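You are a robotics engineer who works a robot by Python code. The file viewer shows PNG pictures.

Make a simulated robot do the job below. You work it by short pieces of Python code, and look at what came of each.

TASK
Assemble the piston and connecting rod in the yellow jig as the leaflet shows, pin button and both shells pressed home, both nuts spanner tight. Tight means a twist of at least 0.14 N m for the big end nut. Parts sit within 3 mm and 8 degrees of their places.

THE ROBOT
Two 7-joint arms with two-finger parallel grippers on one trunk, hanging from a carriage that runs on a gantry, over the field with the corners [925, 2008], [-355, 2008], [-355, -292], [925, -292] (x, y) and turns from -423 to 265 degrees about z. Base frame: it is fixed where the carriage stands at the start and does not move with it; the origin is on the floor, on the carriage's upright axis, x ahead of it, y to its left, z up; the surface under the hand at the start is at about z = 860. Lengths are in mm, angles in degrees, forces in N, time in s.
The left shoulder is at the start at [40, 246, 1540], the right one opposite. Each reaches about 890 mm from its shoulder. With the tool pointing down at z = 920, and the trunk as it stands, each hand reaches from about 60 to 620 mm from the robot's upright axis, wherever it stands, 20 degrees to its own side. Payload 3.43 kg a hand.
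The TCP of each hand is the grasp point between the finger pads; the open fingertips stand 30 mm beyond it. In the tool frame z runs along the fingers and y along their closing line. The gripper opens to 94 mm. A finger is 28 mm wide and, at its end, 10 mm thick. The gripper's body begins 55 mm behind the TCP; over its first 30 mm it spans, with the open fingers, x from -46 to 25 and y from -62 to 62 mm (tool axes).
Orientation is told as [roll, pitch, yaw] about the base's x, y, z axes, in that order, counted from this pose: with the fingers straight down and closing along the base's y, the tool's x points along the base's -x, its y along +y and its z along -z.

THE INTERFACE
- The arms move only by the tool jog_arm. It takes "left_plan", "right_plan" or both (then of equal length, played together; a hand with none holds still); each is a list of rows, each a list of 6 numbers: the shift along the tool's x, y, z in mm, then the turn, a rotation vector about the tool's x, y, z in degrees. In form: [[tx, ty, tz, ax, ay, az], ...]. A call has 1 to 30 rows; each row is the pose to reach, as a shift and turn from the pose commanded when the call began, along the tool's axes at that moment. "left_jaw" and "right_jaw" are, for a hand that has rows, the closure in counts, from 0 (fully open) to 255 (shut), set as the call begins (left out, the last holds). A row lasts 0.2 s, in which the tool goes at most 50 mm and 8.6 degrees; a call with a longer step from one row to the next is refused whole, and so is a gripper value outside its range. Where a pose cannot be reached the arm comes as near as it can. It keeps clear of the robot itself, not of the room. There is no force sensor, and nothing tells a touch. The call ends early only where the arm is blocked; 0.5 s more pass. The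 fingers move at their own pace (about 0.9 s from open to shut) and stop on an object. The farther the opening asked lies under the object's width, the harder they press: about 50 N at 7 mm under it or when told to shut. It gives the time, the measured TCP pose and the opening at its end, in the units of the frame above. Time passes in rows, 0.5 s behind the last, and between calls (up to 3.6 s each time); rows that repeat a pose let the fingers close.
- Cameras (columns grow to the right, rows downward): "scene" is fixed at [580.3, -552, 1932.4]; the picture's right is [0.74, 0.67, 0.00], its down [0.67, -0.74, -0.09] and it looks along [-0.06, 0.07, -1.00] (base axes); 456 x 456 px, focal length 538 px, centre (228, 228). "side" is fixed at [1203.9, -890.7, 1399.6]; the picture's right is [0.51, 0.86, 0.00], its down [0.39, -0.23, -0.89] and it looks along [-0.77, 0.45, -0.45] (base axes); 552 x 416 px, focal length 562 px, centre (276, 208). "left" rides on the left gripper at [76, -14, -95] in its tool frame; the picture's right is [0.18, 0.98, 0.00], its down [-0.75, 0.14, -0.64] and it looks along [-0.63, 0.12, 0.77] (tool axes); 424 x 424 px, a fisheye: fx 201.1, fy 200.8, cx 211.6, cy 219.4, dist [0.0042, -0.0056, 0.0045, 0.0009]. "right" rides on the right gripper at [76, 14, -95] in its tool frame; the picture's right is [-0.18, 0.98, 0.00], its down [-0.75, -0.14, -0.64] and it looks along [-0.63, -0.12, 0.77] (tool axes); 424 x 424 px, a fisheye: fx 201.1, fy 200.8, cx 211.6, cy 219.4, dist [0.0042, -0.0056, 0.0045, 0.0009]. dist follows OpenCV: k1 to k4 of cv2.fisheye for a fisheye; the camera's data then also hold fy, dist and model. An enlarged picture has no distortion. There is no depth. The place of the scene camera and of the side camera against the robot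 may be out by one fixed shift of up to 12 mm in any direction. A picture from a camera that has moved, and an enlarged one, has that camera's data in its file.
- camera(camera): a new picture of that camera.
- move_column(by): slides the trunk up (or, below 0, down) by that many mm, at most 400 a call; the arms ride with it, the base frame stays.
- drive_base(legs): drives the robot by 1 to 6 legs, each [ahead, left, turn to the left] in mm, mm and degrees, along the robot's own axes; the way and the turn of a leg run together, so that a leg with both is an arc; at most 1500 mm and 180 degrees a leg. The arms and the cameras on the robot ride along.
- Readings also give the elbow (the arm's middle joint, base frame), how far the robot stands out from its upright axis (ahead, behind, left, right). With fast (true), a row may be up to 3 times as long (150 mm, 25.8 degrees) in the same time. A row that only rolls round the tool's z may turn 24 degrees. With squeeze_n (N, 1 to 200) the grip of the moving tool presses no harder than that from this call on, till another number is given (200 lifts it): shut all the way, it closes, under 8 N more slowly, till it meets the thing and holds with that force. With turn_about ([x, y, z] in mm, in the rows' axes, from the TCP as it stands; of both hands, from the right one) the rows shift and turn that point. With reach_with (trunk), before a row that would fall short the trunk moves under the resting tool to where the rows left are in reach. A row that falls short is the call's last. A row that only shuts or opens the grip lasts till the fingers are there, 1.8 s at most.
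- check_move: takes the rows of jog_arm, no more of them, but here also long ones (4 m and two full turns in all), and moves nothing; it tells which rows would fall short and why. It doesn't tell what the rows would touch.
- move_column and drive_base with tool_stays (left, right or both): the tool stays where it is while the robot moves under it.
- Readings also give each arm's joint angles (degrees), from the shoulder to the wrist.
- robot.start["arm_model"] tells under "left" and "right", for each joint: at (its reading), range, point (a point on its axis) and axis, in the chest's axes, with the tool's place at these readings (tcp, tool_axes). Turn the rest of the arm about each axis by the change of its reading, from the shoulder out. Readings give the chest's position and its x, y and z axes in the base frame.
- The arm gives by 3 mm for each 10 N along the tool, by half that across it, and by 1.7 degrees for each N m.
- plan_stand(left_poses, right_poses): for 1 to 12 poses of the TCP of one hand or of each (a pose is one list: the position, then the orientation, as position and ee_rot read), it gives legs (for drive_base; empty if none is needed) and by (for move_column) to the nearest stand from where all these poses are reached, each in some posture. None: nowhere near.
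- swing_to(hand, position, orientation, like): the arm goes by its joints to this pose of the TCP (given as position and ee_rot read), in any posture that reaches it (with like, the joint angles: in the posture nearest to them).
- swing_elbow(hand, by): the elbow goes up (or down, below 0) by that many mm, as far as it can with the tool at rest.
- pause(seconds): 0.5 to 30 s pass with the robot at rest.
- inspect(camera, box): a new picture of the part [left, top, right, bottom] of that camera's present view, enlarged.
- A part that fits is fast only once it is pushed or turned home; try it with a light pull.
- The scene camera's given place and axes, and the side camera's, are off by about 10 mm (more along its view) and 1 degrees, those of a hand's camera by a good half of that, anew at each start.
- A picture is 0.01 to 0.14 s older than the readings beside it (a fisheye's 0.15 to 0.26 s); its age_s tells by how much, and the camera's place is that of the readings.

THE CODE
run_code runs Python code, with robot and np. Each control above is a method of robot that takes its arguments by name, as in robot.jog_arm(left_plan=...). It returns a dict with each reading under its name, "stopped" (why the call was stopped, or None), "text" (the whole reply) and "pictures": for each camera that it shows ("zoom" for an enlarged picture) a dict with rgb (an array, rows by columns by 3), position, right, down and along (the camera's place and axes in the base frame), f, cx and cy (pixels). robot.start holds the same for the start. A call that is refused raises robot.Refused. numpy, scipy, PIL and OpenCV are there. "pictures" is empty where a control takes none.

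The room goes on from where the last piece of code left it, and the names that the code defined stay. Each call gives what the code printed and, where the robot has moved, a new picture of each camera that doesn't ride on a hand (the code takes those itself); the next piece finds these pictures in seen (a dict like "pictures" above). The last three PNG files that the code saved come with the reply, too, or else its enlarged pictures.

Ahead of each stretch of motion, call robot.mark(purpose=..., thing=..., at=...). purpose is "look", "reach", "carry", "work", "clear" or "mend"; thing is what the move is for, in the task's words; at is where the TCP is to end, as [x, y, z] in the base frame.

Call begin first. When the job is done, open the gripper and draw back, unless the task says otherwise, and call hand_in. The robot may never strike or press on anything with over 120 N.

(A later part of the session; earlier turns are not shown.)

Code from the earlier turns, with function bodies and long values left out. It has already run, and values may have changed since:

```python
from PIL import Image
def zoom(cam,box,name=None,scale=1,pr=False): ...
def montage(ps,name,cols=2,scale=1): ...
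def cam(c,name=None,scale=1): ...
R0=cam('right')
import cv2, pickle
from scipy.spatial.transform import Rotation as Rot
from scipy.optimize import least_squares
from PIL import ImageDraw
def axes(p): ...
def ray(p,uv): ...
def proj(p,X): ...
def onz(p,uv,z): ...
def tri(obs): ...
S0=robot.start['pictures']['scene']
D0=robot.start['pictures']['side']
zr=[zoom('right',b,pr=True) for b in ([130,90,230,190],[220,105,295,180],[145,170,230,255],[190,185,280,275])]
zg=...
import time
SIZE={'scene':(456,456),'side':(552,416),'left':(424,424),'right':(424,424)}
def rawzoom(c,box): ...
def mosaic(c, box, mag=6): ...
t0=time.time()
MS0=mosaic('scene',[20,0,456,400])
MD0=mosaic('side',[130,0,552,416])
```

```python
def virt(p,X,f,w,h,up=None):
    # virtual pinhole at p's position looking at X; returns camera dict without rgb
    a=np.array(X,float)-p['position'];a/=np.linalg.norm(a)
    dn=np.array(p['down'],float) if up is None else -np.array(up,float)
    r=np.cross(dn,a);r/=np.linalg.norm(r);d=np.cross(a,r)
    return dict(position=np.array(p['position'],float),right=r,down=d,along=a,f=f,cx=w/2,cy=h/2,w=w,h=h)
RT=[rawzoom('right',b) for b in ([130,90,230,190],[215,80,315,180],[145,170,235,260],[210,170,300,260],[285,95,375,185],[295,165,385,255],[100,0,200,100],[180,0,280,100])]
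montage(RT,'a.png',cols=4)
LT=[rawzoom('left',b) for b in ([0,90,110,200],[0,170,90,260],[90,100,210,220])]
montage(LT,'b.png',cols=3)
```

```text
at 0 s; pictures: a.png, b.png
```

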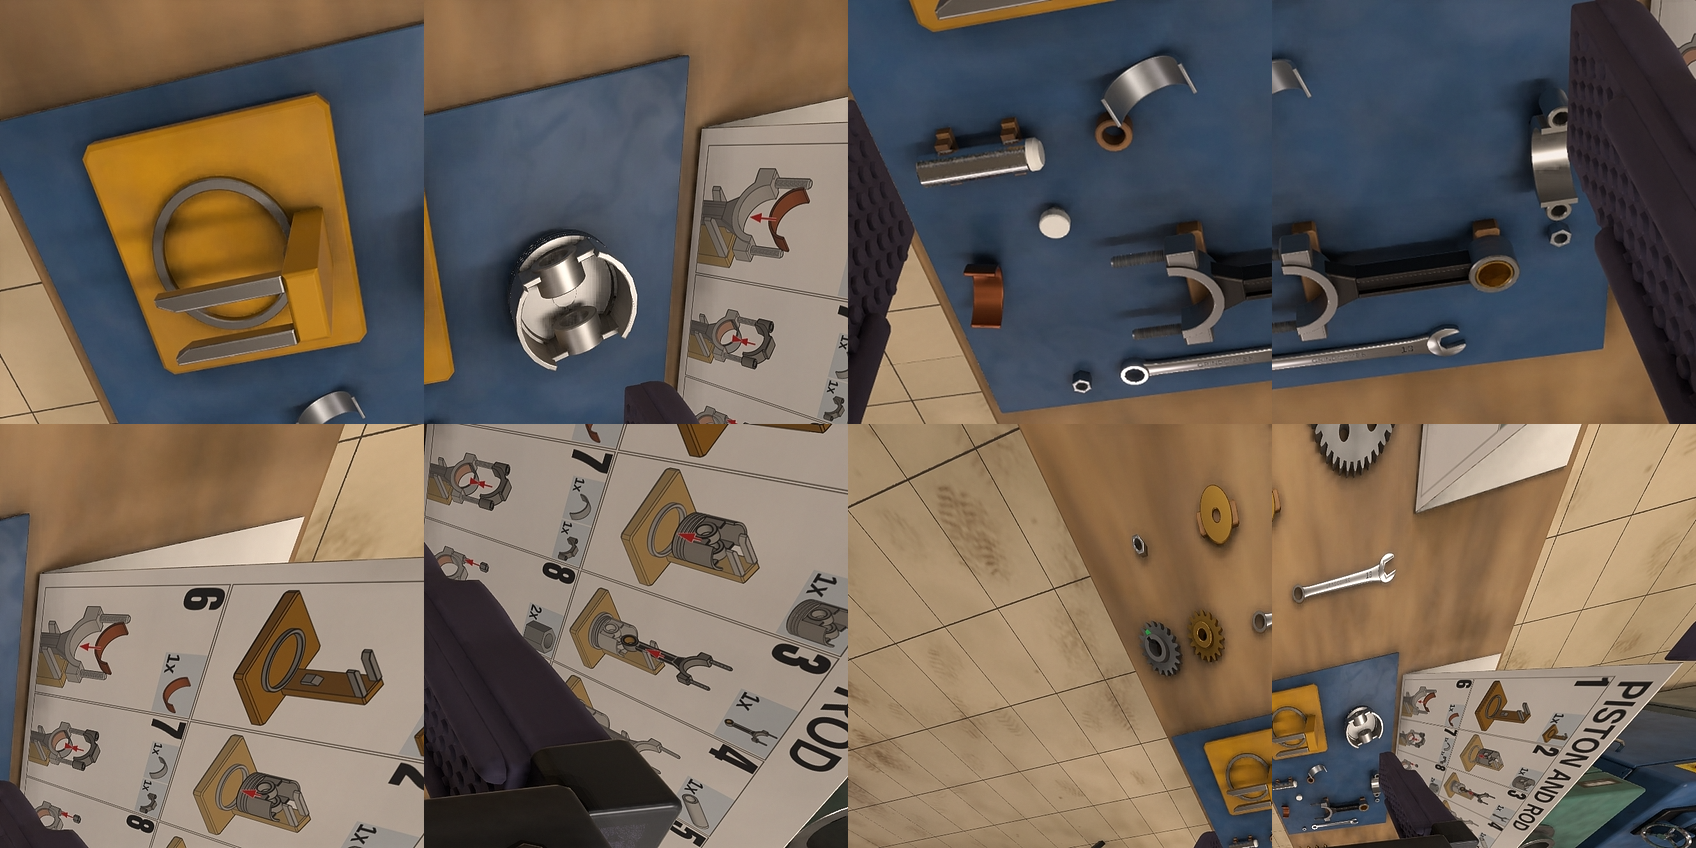

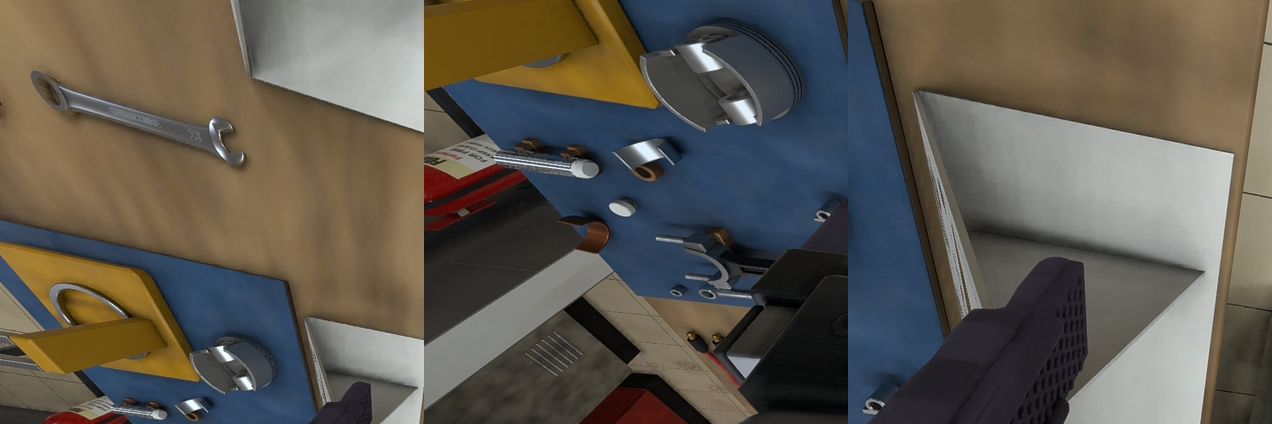

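```python
def s2(*a): return tuple(2*x for x in a)
P=[tri([(MS0,s2(*a)),(MD0,s2(*b))]) for a,b in [((738,254),(690,570)),((1275,446),(1198,540)),((936,182),(860,421)),((1130,656),(1087,897))]]
for p in P: print(p)
P=np.array([p[0] for p in P]);c0=P.mean(0);n=np.linalg.svd(P-c0)[2][2];n*=-np.sign(n[1]);print(c0,n)
e1=np.array([1.,0,0]);e1-=n*(n@e1);e1/=np.linalg.norm(e1);e2=np.cross(e1,n)
def rectify(p,c0,e1,e2,w,h,res):
    u,v=np.meshgrid((np.arange(w)+.5-w/2)*res,(np.arange(h)+.5-h/2)*res)
    X=c0+u[...,None]*e1+v[...,None]*e2
    uv=proj(p,X.reshape(-1,3)).reshape(h,w,2).astype(np.float32)-0.5
    return cv2.remap(p['rgb'],uv[...,0],uv[...,1],cv2.INTER_CUBIC)
LW,LH,LR=1300,800,0.4
lv={'scene':MS0,'side':MD0,'r4':RT[4],'r5':RT[5],'r1':RT[1]}
rect={k:rectify(p,c0,e1,e2,LW,LH,LR) for k,p in lv.items()}
montage([Image.fromarray(r) for r in rect.values()],'a.png',scale=0.5)
```

```text
(array([ 390.16, -221.5 ,  919.35]), [5.9276739273327, 5.92767392733259])
(array([ 709.81, -146.76, 1045.89]), [3.2440104921891146, 3.244010492189224])
(array([ 467.74, -154.19, 1037.83]), [3.4729070181395127, 3.472907018139488])
(array([ 753.17, -242.17,  882.14]), [4.5792778292814225, 4.579277829281802])
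[ 580.22 -191.16  971.3 ] [ 0.   -0.87  0.5 ]
at 0 s; pictures: a.png
```

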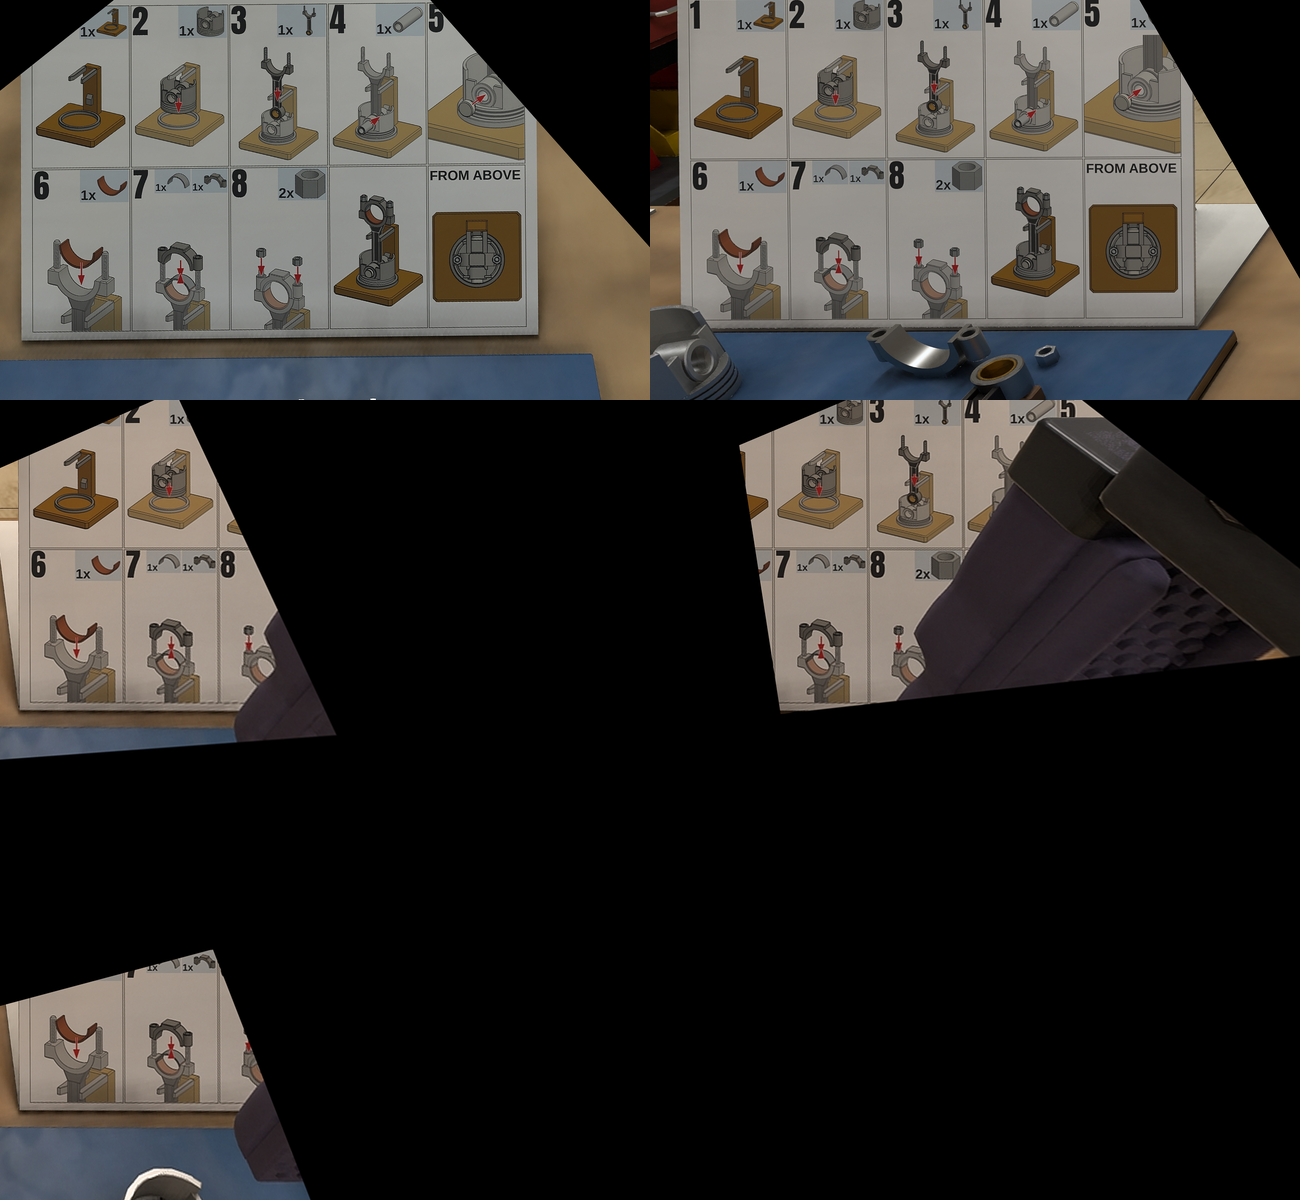

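```python
def gray(a): return cv2.cvtColor(a,cv2.COLOR_RGB2GRAY).astype(np.float32)
def ncc(tpl,img,cx,cy,s):
    h=tpl.shape[0]//2
    x0=max(cx-h-s,0);y0=max(cy-h-s,0)
    sub=img[y0:cy+h+s+1,x0:cx+h+s+1]
    if sub.shape[0]<tpl.shape[0]+3 or sub.shape[1]<tpl.shape[1]+3: return None
    r=cv2.matchTemplate(sub,tpl,cv2.TM_CCOEFF_NORMED);j,i=np.unravel_index(r.argmax(),r.shape)
    if not(0<j<r.shape[0]-1 and 0<i<r.shape[1]-1): return None
    dx=0.5*(r[j,i-1]-r[j,i+1])/(r[j,i-1]-2*r[j,i]+r[j,i+1]);dy=0.5*(r[j-1,i]-r[j+1,i])/(r[j-1,i]-2*r[j,i]+r[j+1,i])
    return x0+i+h+dx,y0+j+h+dy,r[j,i]
G={k:cv2.GaussianBlur(gray(r),(0,0),1.0) for k,r in rect.items()}
mask=np.zeros((LH,LW),np.uint8);mask[30:640,70:1030]=255;mask[:170,:230]=0;mask[:260,840:]=0;mask[150:260,840:950]=255
pts=cv2.goodFeaturesToTrack(G['scene'],60,0.05,45,mask=mask,blockSize=15)[:,0].astype(int)
def pl(u,v): return c0+(u+.5-LW/2)*LR*e1+(v+.5-LH/2)*LR*e2
OBS=[]  # (pointname, view dict, view id, uv, sigma_px)
LEAF={}
for i,(u,v) in enumerate(pts):
    tpl=G['scene'][v-20:v+21,u-20:u+21]; nm='lf%d'%i; LEAF[nm]=tpl
    OBS.append((nm,MS0,'scene',proj(MS0,pl(u,v))[0],0.5))
    for k in ('side','r4','r5','r1'):
        m=ncc(tpl,G[k],u,v,55)
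        if m and m[2]>0.85: OBS.append((nm,lv[k],'side' if k=='side' else 'r0',proj(lv[k],pl(m[0],m[1]))[0],0.5 if k=='side' else 0.3))
from collections import Counter
print(Counter(o[2] for o in OBS))
def crop(p,uv,half,scale,grid=10):
    l=int(round(uv[0]))-half;t=int(round(uv[1]))-half
    im=Image.fromarray(p['rgb']).crop((l,t,l+2*half,t+2*half)).resize((int(2*half*scale),)*2,Image.BICUBIC)
    d=ImageDraw.Draw(im)
    for x in range((l//grid+1)*grid,l+2*half,grid):
        d.line([((x-l)*scale,0),((x-l)*scale,5)],fill=(255,255,0))
        if x%(2*grid)==0: d.text(((x-l)*scale-8,6),str(x),fill=(255,255,0))
    for y in range((t//grid+1)*grid,t+2*half,grid):
        d.line([(0,(y-t)*scale),(5,(y-t)*scale)],fill=(255,255,0))
        if y%(2*grid)==0: d.text((6,(y-t)*scale-5),str(y),fill=(255,255,0))
    return im
man={
 'matNR':[(MS0,s2(792,1151)),(MD0,s2(499,1237)),(RT[2],(154,412))],
 'matFR':[(MS0,s2(1165,710)),(MD0,s2(1130,937)),(RT[3],(331,348))],
 'matNL':[(MS0,s2(223,641)),(MD0,s2(73,713))],
 'matFL':[(MS0,s2(599,229)),(RT[1],(264,57)),(LT[0],(283,281))],
 'button':[(MS0,s2(671,849)),(MD0,s2(457,900)),(RT[2],(207,224)),(LT[1],(199,207))],
 'nutA':[(MS0,s2(832,1035)),(MD0,s2(602.5,1105)),(RT[2],(233.5,386))],
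 'nutB':[(MS0,s2(988,623.5)),(MD0,s2(898,821)),(RT[3],(288,239))],
 'ring':[(MS0,s2(655,731.5)),(MD0,s2(481,821)),(RT[2],(266,134)),(LT[1],(222,172))],
 'small':[(MS0,s2(951,676.5)),(MD0,s2(841,810)),(RT[3],(222,273))],
 'spring':[(MS0,s2(868.5,981.5)),(MD0,s2(672,1066)),(RT[2],(286,375))],
 'washer':[(MS0,s2(179,257)),(MD0,s2(200,544)),(RT[6],(368,91))],
 'gearY':[(MS0,s2(217,397)),(MD0,s2(178,588)),(RT[6],(354,210))],
}
def vid(p): return p['cam'] if p['cam'] in('scene','side') else p['cam'][0]+'0'
MOBS=[(n,p,vid(p),np.array(uv,float),2.0 if p['cam'] in('scene','side') else 1.0) for n,l in man.items() for p,uv in l]
ims=[]
for n,p,v,uv,s in MOBS:
    im=crop(p,uv,30,3);d=ImageDraw.Draw(im);x=(uv[0]-round(uv[0])+30)*3;y=(uv[1]-round(uv[1])+30)*3
    d.ellipse([x-2,y-2,x+2,y+2],outline=(255,0,0));d.text((60,165),n+' '+v,fill=(0,255,0));ims.append(im)
montage(ims,'a.png',cols=8)
```

```text
Counter({'r0': 79, 'scene': 60, 'side': 58})
at 0 s; pictures: a.png
```

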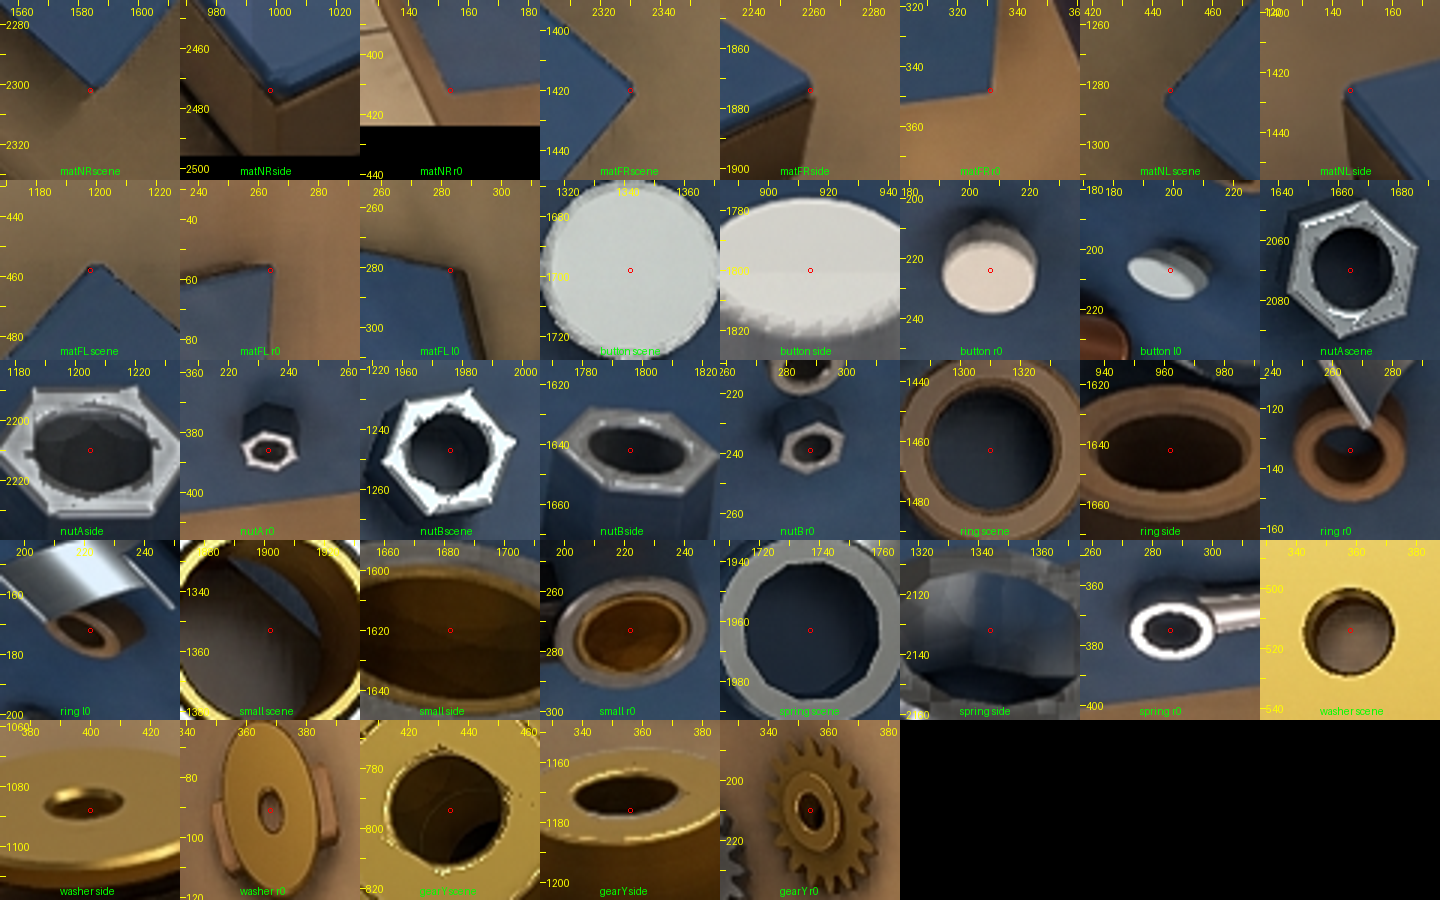

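```python
man={
 'matNR':[(MS0,(1585.5,2303)),(MD0,(999,2477)),(RT[2],(154,412))],
 'matFR':[(MS0,(2331.5,1421)),(MD0,(2261.5,1876)),(RT[3],(331.3,348.3))],
 'matNL':[(MS0,(445,1285)),(MD0,(144.5,1428))],
 'matFL':[(MS0,(1200.5,456)),(RT[1],(265,55.5)),(LT[0],(287.5,281))],
 'button':[(MS0,(1342,1698)),(MD0,(913,1799)),(RT[2],(206.5,226)),(LT[1],(196,209))],
 'nutA':[(MS0,(1664.7,2069.5)),(MD0,(1206,2210)),(RT[2],(234.2,386.3))],
 'nutB':[(MS0,(1975.5,1247)),(MD0,(1798,1641.5)),(RT[3],(288.3,238.3))],
 'ring':[(MS0,(1311,1462.5)),(MD0,(962,1641.5)),(RT[2],(265.5,134.5)),(LT[1],(219.5,172.5))],
 'small':[(MS0,(1902,1353)),(MD0,(1682,1619)),(RT[3],(222.7,273.7))],
 'spring':[(MS0,(1737,1962.5)),(MD0,(1344,2133)),(RT[2],(286.3,375.3))],
 'washer':[(MS0,(357.5,515)),(MD0,(397.7,1085.3)),(RT[6],(368.5,91.5))],
 'gearY':[(MS0,(432.7,794)),(MD0,(354.7,1170.5)),(RT[6],(354.3,210.5))],
}
MOBS=[(n,p,vid(p),np.array(uv,float),1.0 if p['cam'] in('scene','side') else 0.5) for n,l in man.items() for p,uv in l]
RF=[rawzoom('right',b) for b in ([95,180,166,251],[265,155,336,226])]
LF=[rawzoom('left',b) for b in ([90,150,161,221],[250,175,321,246])]
ims=[crop(MD0,(625,290),75,3),crop(MD0,(950,250),75,3),crop(MD0,(1820,380),75,3),crop(MS0,(750,745),75,3)]+[crop(p,(212,212),212,450/424,grid=25) for p in RF+LF]
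montage(ims,'a.png',cols=4)
```

```text
at 0 s; pictures: a.png
```

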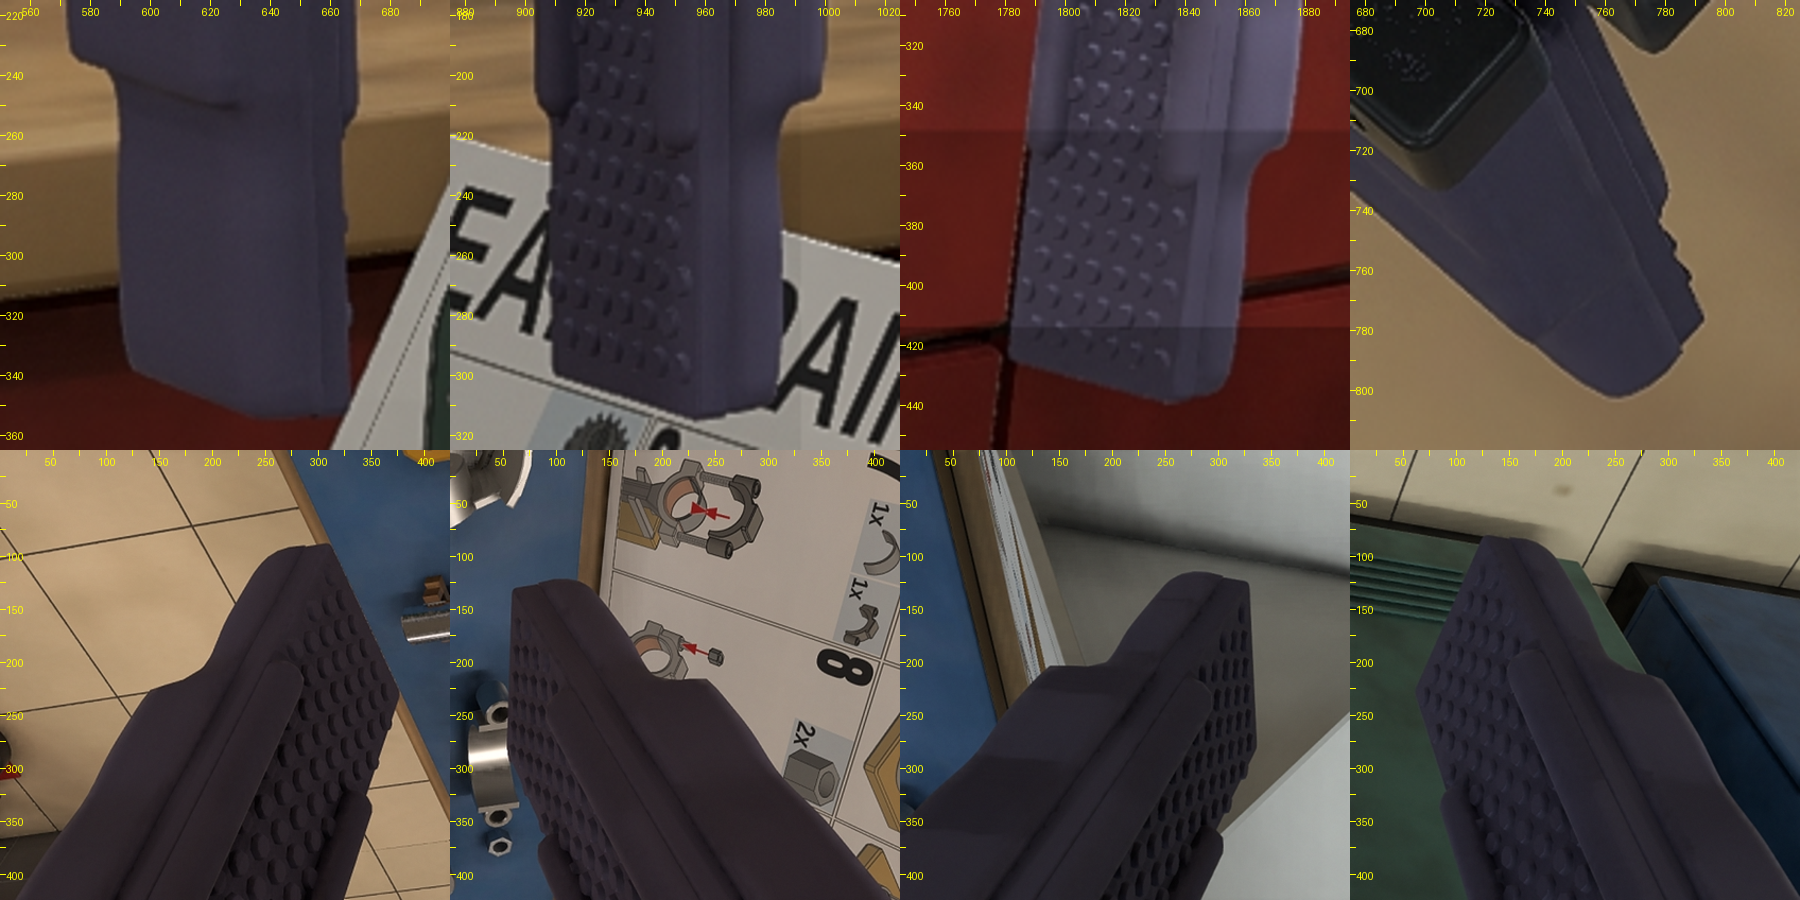

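```python
R_DOWN=np.diag([-1.,1,-1])
def eul2R(e): return Rot.from_euler('xyz',e,degrees=True).as_matrix()@R_DOWN
def R2eul(R): return Rot.from_matrix(R@R_DOWN.T).as_euler('xyz',degrees=True)
def rv(v): return Rot.from_rotvec(np.radians(v)).as_matrix()
def R2rv(R): return np.degrees(Rot.from_matrix(R).as_rotvec())
def orth(A):
    u,s,vt=np.linalg.svd(A);return u@vt
HE0={'right':(np.array([76.,14,-95]),orth(np.array([[-0.1838,0.983,0],[-0.7534,-0.1409,-0.6423],[-0.6313,-0.1181,0.7665]]).T)),
     'left':(np.array([76.,-14,-95]),orth(np.array([[0.1838,0.983,0],[-0.7534,0.1409,-0.6423],[-0.6313,0.1181,0.7665]]).T))}
FX0={'scene':(S0['position'].copy(),axes(S0)),'side':(D0['position'].copy(),axes(D0))}
CAL={k:np.zeros(6) for k in('scene','side','left','right')}
VIEWS={'r0':dict(hand='right',p=np.array([348.4,-404.8,1229.1]),R=R_DOWN.copy(),sp=0.6,sr=0.06,d=np.zeros(6),gap=94.),
       'l0':dict(hand='left',p=np.array([320.9,-10.6,1137.1]),R=R_DOWN.copy(),sp=0.6,sr=0.06,d=np.zeros(6),gap=94.)}
def tcp_of(v,d=None):
    V=VIEWS[v];d=V['d'] if d is None else d
    return V['p']+d[:3],rv(d[3:])@V['R']
def campose(v,cal=None,d=None):
    cal=CAL if cal is None else cal
    if v in FX0:
        c=cal[v];return FX0[v][0]+c[:3],rv(c[3:])@FX0[v][1]
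    h=VIEWS[v]['hand'];p,R=tcp_of(v,d);c=cal[h]
    return p+R@(HE0[h][0]+c[:3]),R@rv(c[3:])@HE0[h][1]
def C(p,v=None):
    v=v or p.get('vid') or vid(p);pos,A=campose(v);q=dict(p);q.update(position=pos,right=A[:,0],down=A[:,1],along=A[:,2],vid=v);return q
def norm_uv(p,uv):
    o,d=ray(p,uv);return axes(p).T@d
FOBS=[] # (picture, camera view id, hand view id, sx, sy, uv, sigma)
FOBS+=[(RF[0],'r0','r0',1,-1,(311,89),2),(RF[0],'r0','r0',-1,-1,(376,228),3),(RF[1],'r0','r0',1,1,(59,131),2),(RF[1],'r0','r0',-1,1,(54,282),5),
       (LF[0],'l0','l0',1,-1,(328,124),2),(LF[0],'l0','l0',-1,-1,(336,279),3),(LF[1],'l0','l0',1,1,(126,81),2),(LF[1],'l0','l0',-1,1,(62,226),3),
       (MD0,'side','r0',1,1,(909,299),1.5),(MD0,'side','r0',-1,1,(957,314.5),2),(MD0,'side','r0',-1,-1,(667,353),1.5),(MD0,'side','l0',1,1,(1780,424),1.5),(MD0,'side','l0',-1,1,(1834,439.5),2),(MS0,'scene','r0',-1,-1,(793,777),2)]
PTS={};FING=np.array([13.,0.5,30.])
def BA(verbose=True):
    global FING
    allo=OBS+MOBS
    cnt={}
    for o in allo: cnt.setdefault(o[0],set()).add(o[2])
    names=[n for n in cnt if len(cnt[n])>=2];allo=[o for o in allo if o[0] in names]
    for n in names:
        if n not in PTS: PTS[n]=tri([(C(o[1],o[2]),o[3]) for o in allo if o[0]==n])[0]
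    ni={n:i for i,n in enumerate(names)};vs=list(VIEWS);cams=list(CAL);allv=list(FX0)+vs
    D=np.array([norm_uv(o[1],o[3]) for o in allo]);W=np.array([o[1]['f']/o[4]/ (d[2]**1.0 if o[1].get('model')!='fisheye' else 1) for o,d in zip(allo,D)])
    pi=np.array([ni[o[0]] for o in allo]);vi=np.array([allv.index(o[2]) for o in allo])
    def basis(D):
        a=np.cross(D,[0,1,0]);a/=np.linalg.norm(a,axis=1)[:,None];return a,np.cross(D,a)
    Ba,Bb=basis(D)
    FD=np.array([norm_uv(o[0],o[5]) for o in FOBS]);Fa,Fb=basis(FD);FW=np.array([o[0]['f']/o[6] for o in FOBS])
    x0=np.concatenate([CAL[c] for c in cams]+[VIEWS[v]['d'] for v in vs]+[FING]+[PTS[n] for n in names]);nv=24+6*len(vs)
    def res(x,split=False):
        cal={c:x[6*i:6*i+6] for i,c in enumerate(cams)};dv={v:x[24+6*i:30+6*i] for i,v in enumerate(vs)};fg=x[nv:nv+3];X=x[nv+3:].reshape(-1,3)
        cp=[campose(v,cal,dv.get(v)) for v in allv];Pp=np.array([c[0] for c in cp]);Aa=np.array([c[1] for c in cp])
        c=np.einsum('ni,nij->nj',X[pi]-Pp[vi],Aa[vi]);c/=np.linalg.norm(c,axis=1)[:,None]
        r1=np.stack([(c*Ba).sum(1)*W,(c*Bb).sum(1)*W],1)
        r2=[]
        for k,o in enumerate(FOBS):
            p,R=tcp_of(o[2],dv[o[2]]);gap=o[7] if len(o)>7 else VIEWS[o[2]]['gap'];Y=p+R@[o[3]*fg[0],o[4]*(gap/2+fg[1]),fg[2]];j=allv.index(o[1]);c=(Y-Pp[j])@Aa[j];c/=np.linalg.norm(c);r2.append([c@Fa[k]*FW[k],c@Fb[k]*FW[k]])
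        r2=np.array(r2)
        pr=[cal[c]/([12]*3+[1]*3 if c in FX0 else [4]*3+[.5]*3) for c in cams]+[dv[v]/([VIEWS[v]['sp']]*3+[VIEWS[v]['sr']]*3) for v in vs]+[(fg-[13.5,.5,30])/[1.5,.7,.3]]
        mz=[X[ni[n],2] for n in('matNR','matFR','matNL','matFL')];pr.append((np.array(mz)-np.mean(mz))/0.2)
        if split: return r1,r2,np.concatenate(pr)
        s=np.linalg.norm(r1,axis=1);r1=r1*(np.sqrt(2*4*(np.sqrt(1+s**2/4)-1)+1e-12)/(s+1e-6))[:,None]
        return np.concatenate([r1.ravel(),r2.ravel()]+pr)
    s=least_squares(res,x0,method='lm' if len(x0)<450 else 'trf',x_scale='jac',max_nfev=None if len(x0)<450 else 15)
    x=s.x;cov=np.linalg.inv(s.jac.T@s.jac);sd=np.sqrt(np.diag(cov))
    for i,c in enumerate(cams): CAL[c]=x[6*i:6*i+6].copy()
    for i,v in enumerate(vs): VIEWS[v]['d']=x[24+6*i:30+6*i].copy()
    FING=x[nv:nv+3].copy()
    for n in names: PTS[n]=x[nv+3+3*ni[n]:nv+6+3*ni[n]].copy()
    r1,r2,pr=res(x,True)
    if verbose:
        for i,c in enumerate(cams): print(c,CAL[c],'sd',sd[6*i:6*i+6])
        for v in vs: print(v,VIEWS[v]['d'])
        print('fing',FING,'rms',np.sqrt((r1**2).mean()),'finger res',np.linalg.norm(r2,axis=1))
        for o,r in zip(allo,r1):
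            if np.linalg.norm(r)>3: print('  out',o[0],o[2],r)
        for n in names:
            if not n.startswith(('lf','_')): print(n,PTS[n],sd[nv+3+3*ni[n]:nv+6+3*ni[n]])
BA()
```

```text
scene [-1.65  7.21  6.52  0.55  0.03 -0.63] sd [1.35 1.41 2.58 0.07 0.07 0.13]
side [10.78 -0.94 -2.52 -0.34  0.16 -0.4 ] sd [3.39 2.23 1.66 0.06 0.06 0.13]
left [-0.61  2.65 -3.26 -0.15  0.49 -0.2 ] sd [0.69 0.53 0.81 0.16 0.19 0.13]
right [ 2.48  0.4   0.31 -0.1   0.41 -0.18] sd [0.42 0.36 0.57 0.09 0.09 0.13]
r0 [-0.26  0.04 -0.4   0.    0.01  0.01]
l0 [ 0.24 -0.05  0.39 -0.    0.01  0.01]
fing [13.54  1.06 30.02] rms 20.900493671030727 finger res [0.37 0.3  0.41 0.09 0.39 0.31 0.23 0.49 0.25 0.15 0.82 0.66 0.47 0.32]
  out lf3 r0 [-95.34 124.55]
  out lf6 r0 [-86.15   6.22]
  out lf8 scene [-1.03 -4.15]
  out lf8 r0 [-47.38 111.17]
  out lf12 r0 [-18.87  81.16]
  out lf15 r0 [-110.91  -82.96]
  out lf18 r0 [-14.09  30.51]
  out lf24 r0 [-95.44 -12.11]
  out lf26 r0 [-4.48 72.38]
  out lf26 r0 [-121.3  -50.4]
  out lf29 r0 [-27.66  38.47]
  out lf33 scene [-0.62 -6.35]
  out lf33 r0 [-31.83  -3.2 ]
  out lf33 r0 [-79.98  50.72]
  out lf39 r0 [-119.87 -119.39]
  out lf43 r0 [-136.59   46.33]
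  out lf44 r0 [-83.26 -43.79]
  out lf45 r0 [-28.69  92.91]
  out lf48 r0 [-3.51 50.05]
  out lf55 r0 [-0.75 78.19]
  out lf56 r0 [-83.47  35.88]
matNR [ 796.58 -617.26  867.71] [1.87 1.35 1.21]
matFR [ 796.33 -235.56  867.68] [1.44 1.38 1.2 ]
matNL [ 293.87 -616.93  867.71] [1.06 1.21 1.19]
matFL [ 293.92 -235.49  867.64] [0.72 0.69 1.19]
button [ 608.42 -522.87  883.38] [1.23 1.01 1.19]
nutA [ 765.5  -543.76  879.07] [1.68 1.22 1.22]
nutB [ 668.51 -272.51  879.44] [1.12 1.08 1.18]
ring [ 550.04 -471.54  880.98] [1.03 0.9  1.17]
small [ 670.38 -320.47  903.73] [1.15 1.04 1.13]
spring [ 761.08 -502.52  878.62] [1.61 1.18 1.21]
washer [  93.12 -442.02  870.47] [1.13 0.99 1.33]
gearY [ 183.39 -497.16  884.09] [0.95 1.   1.25]
at 0 s; pictures: none, as the robot has not moved
```

```python
def prune(th=3):
    global OBS
    keep=[]
    for o in OBS:
        if o[0] in PTS:
            e=np.linalg.norm(proj(C(o[1],o[2]),PTS[o[0]])[0]-o[3])/o[4]
            if e>th and o[2] not in FX0: continue
        keep.append(o)
    print(len(OBS),len(keep));OBS=keep
prune(10);BA()
def ortho(p,c,e1,e2,half,res,grid=5,half2=None,lab=(0,1)):
    # plane through c spanned by e1 (right), e2 (up); ticks show plane coordinates
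    half2=half2 or half
    w=int(2*half/res);h=int(2*half2/res);c=np.array(c,float);e1=np.array(e1,float);e2=np.array(e2,float)
    im=Image.fromarray(rectify(p,c,e1,-e2,w,h,res));d=ImageDraw.Draw(im)
    u0=c@e1;v0=c@e2
    for x in np.arange(np.ceil((u0-half)/grid)*grid,u0+half,grid):
        px=(x-u0)/res+w/2-.5;big=round(x/grid)%2==0;d.line([(px,0),(px,8 if big else 4)],fill=(255,255,0));d.line([(px,h),(px,h-6)],fill=(255,255,0))
        if big: d.text((px-8,9),'%g'%x,fill=(255,255,0))
    for y in np.arange(np.ceil((v0-half2)/grid)*grid,v0+half2,grid):
        py=-(y-v0)/res+h/2-.5;big=round(y/grid)%2==0;d.line([(0,py),(8 if big else 4,py)],fill=(255,255,0));d.line([(w,py),(w-6,py)],fill=(255,255,0))
        if big: d.text((9,py-5),'%g'%y,fill=(255,255,0))
    return im
EX,EY,EZ=np.eye(3)
cS,cD=C(MS0),C(MD0)
ims=[crop(MS0,(920,1150),330,1.4,grid=25),crop(MD0,(670,1290),330,1.4,grid=25)]
montage(ims,'a.png')
ims=[crop(MS0,(1312,830),150,3,grid=10),crop(MD0,(1142,1265),150,3,grid=10)]
montage(ims,'b.png')
```

```text
197 178
scene [-1.25  6.63  6.25  0.58  0.06 -0.63] sd [1.35 1.41 2.57 0.07 0.07 0.13]
side [10.46 -1.03 -2.35 -0.34  0.15 -0.41] sd [3.38 2.23 1.66 0.06 0.06 0.13]
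left [-0.53  2.64 -3.38 -0.15  0.49 -0.19] sd [0.69 0.53 0.81 0.16 0.19 0.13]
right [ 2.52  0.57  0.15 -0.07  0.42 -0.15] sd [0.42 0.36 0.57 0.09 0.09 0.13]
r0 [-0.25  0.05 -0.38  0.01  0.01  0.01]
l0 [ 0.22 -0.06  0.37 -0.    0.01  0.01]
fing [13.55  1.11 30.02] rms 0.28700441639694635 finger res [0.3  0.27 0.5  0.13 0.37 0.3  0.24 0.48 0.38 0.3  0.77 0.64 0.44 0.18]
matNR [ 796.38 -617.29  867.78] [1.87 1.35 1.21]
matFR [ 796.21 -235.61  867.75] [1.44 1.38 1.19]
matNL [ 293.81 -616.87  867.77] [1.06 1.21 1.19]
matFL [ 293.83 -235.48  867.71] [0.71 0.69 1.19]
button [ 608.3  -522.91  883.46] [1.22 1.01 1.18]
nutA [ 765.33 -543.8   879.15] [1.68 1.22 1.22]
nutB [ 668.42 -272.58  879.5 ] [1.11 1.08 1.18]
ring [ 549.94 -471.59  881.06] [1.03 0.89 1.17]
small [ 670.3  -320.56  903.81] [1.15 1.03 1.13]
spring [ 760.92 -502.58  878.7 ] [1.61 1.18 1.21]
washer [  92.94 -441.93  870.4 ] [1.13 0.99 1.33]
gearY [ 183.27 -497.1   884.08] [0.95 1.   1.25]
at 0 s; pictures: a.png, b.png
```

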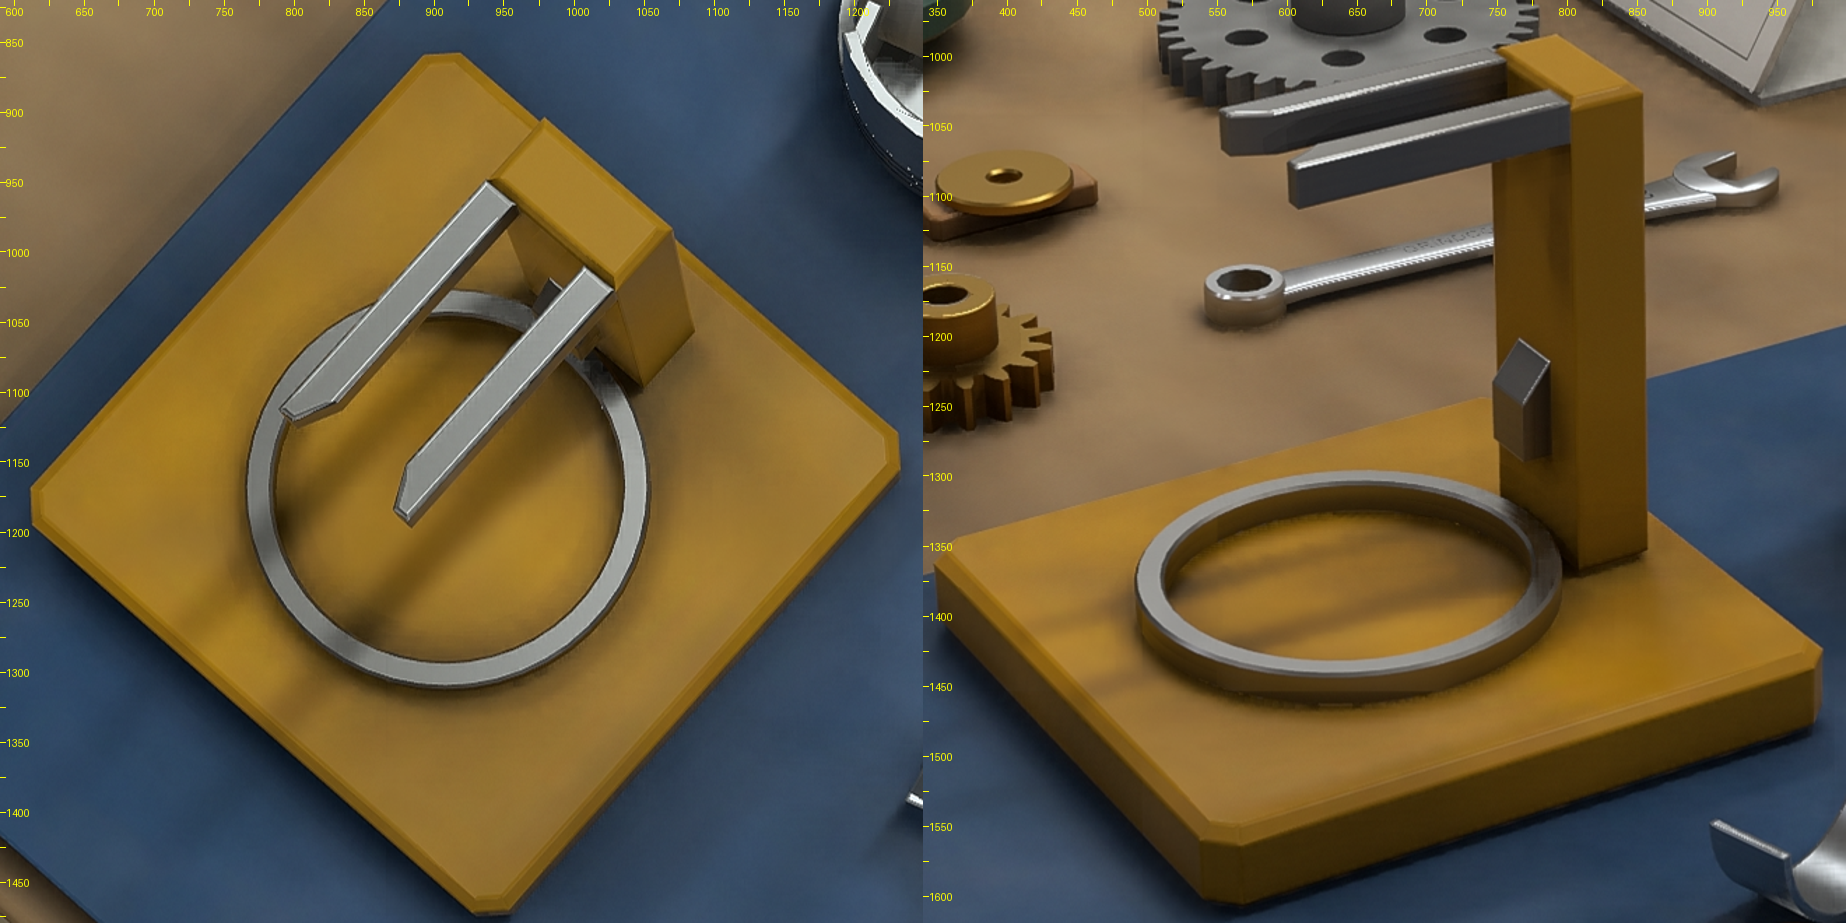

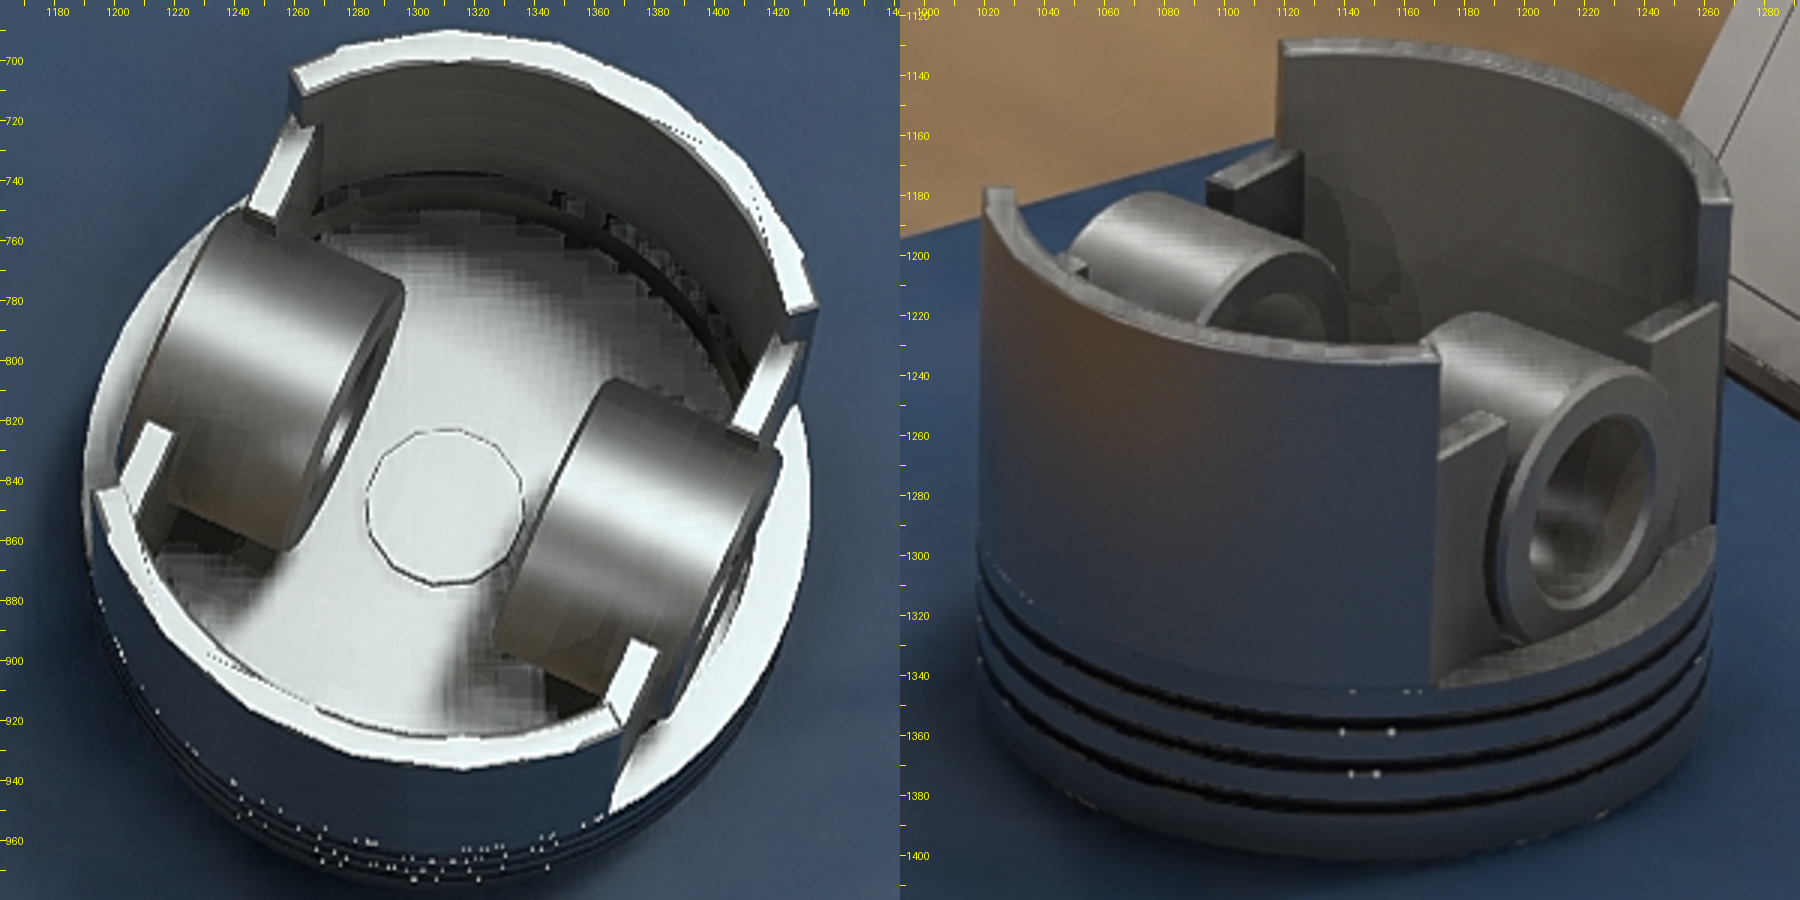

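```python
def T2(n,a,b,oa,ob,s,off):
    ua=np.array(oa)+np.array(a)/s;ub=np.array(ob)+(np.array(b)-[off,0])/s
    X,e=tri([(cS,ua),(cD,ub)]);print(n,X,'%.2f'%e[0]);return X
J=lambda n,a,b:T2(n,a,b,(590,820),(340,960),923/660,923)
J('tineR root',(612,290),(1568,103));J('tineR tip',(410,520),(1299,167));J('tineL tip',(281,409),(1222,110))
J('post FR',(616,282),(1572,104));J('post BR',(671,231),(1641,94));J('post BL',(545,119),(1556,35));J('post base FR',(643,389),(1579,573));J('post base BR',(694,331),(1647,549));J('ring',(448,489),(1348,573))
Pn=lambda n,a,b:T2(n,a,b,(1162,680),(992,1115),3,900)
pa=[Pn('A',(290,68),(1280,40)),Pn('B',(819,307),(1732,203)),Pn('C',(625,738),(1441,360)),Pn('D',(93,491),(983,187))]
print(np.mean(pa,0),pa[1]-pa[0],pa[2]-pa[3],pa[0]-pa[3],pa[1]-pa[2])
Pn('webC',(657,651),(1506,421));Pn('webB',(757,435),(1652,343));Pn('beltC',(610,811),(1436,688))
montage([crop(MS0,(1620,1680),170,2.6,grid=10),crop(MD0,(1270,1820),220,2,grid=10)],'a.png')
montage([crop(MS0,(1850,1260),220,2,grid=10),crop(MD0,(1650,1580),220,2,grid=10)],'b.png')
montage([crop(MS0,(1230,1500),270,1.65,grid=20),crop(MD0,(820,1700),270,1.65,grid=20)],'c.png')
```

```text
tineR root [ 406.88 -438.87 1004.75] 0.01
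tineR tip [ 407.71 -503.19 1005.07] 0.03
tineL tip [ 371.8  -503.46 1004.88] 0.06
post FR [ 406.09 -437.16 1003.86] 0.24
post BR [ 407.47 -421.12 1003.1 ] 0.06
post BL [ 371.64 -421.26 1004.35] 0.49
post base FR [ 407.14 -438.55  890.83] 0.19
post base BR [ 407.01 -420.58  891.79] 0.00
ring [ 389.55 -487.    896.48] 0.04
A [ 378.35 -302.54  929.92] 0.01
B [ 437.84 -284.83  929.66] 0.02
C [ 453.16 -333.83  930.11] 0.07
D [ 393.03 -351.17  929.96] 0.10
[ 415.59 -318.09  929.91] [59.49 17.72 -0.26] [60.13 17.34  0.15] [-14.68  48.62  -0.03] [-15.32  49.    -0.44]
webC [ 448.02 -321.57  917.56] 0.27
webB [ 440.33 -296.62  917.04] 0.05
beltC [ 452.51 -332.69  890.86] 0.27
at 0 s; pictures: a.png, b.png, c.png
```

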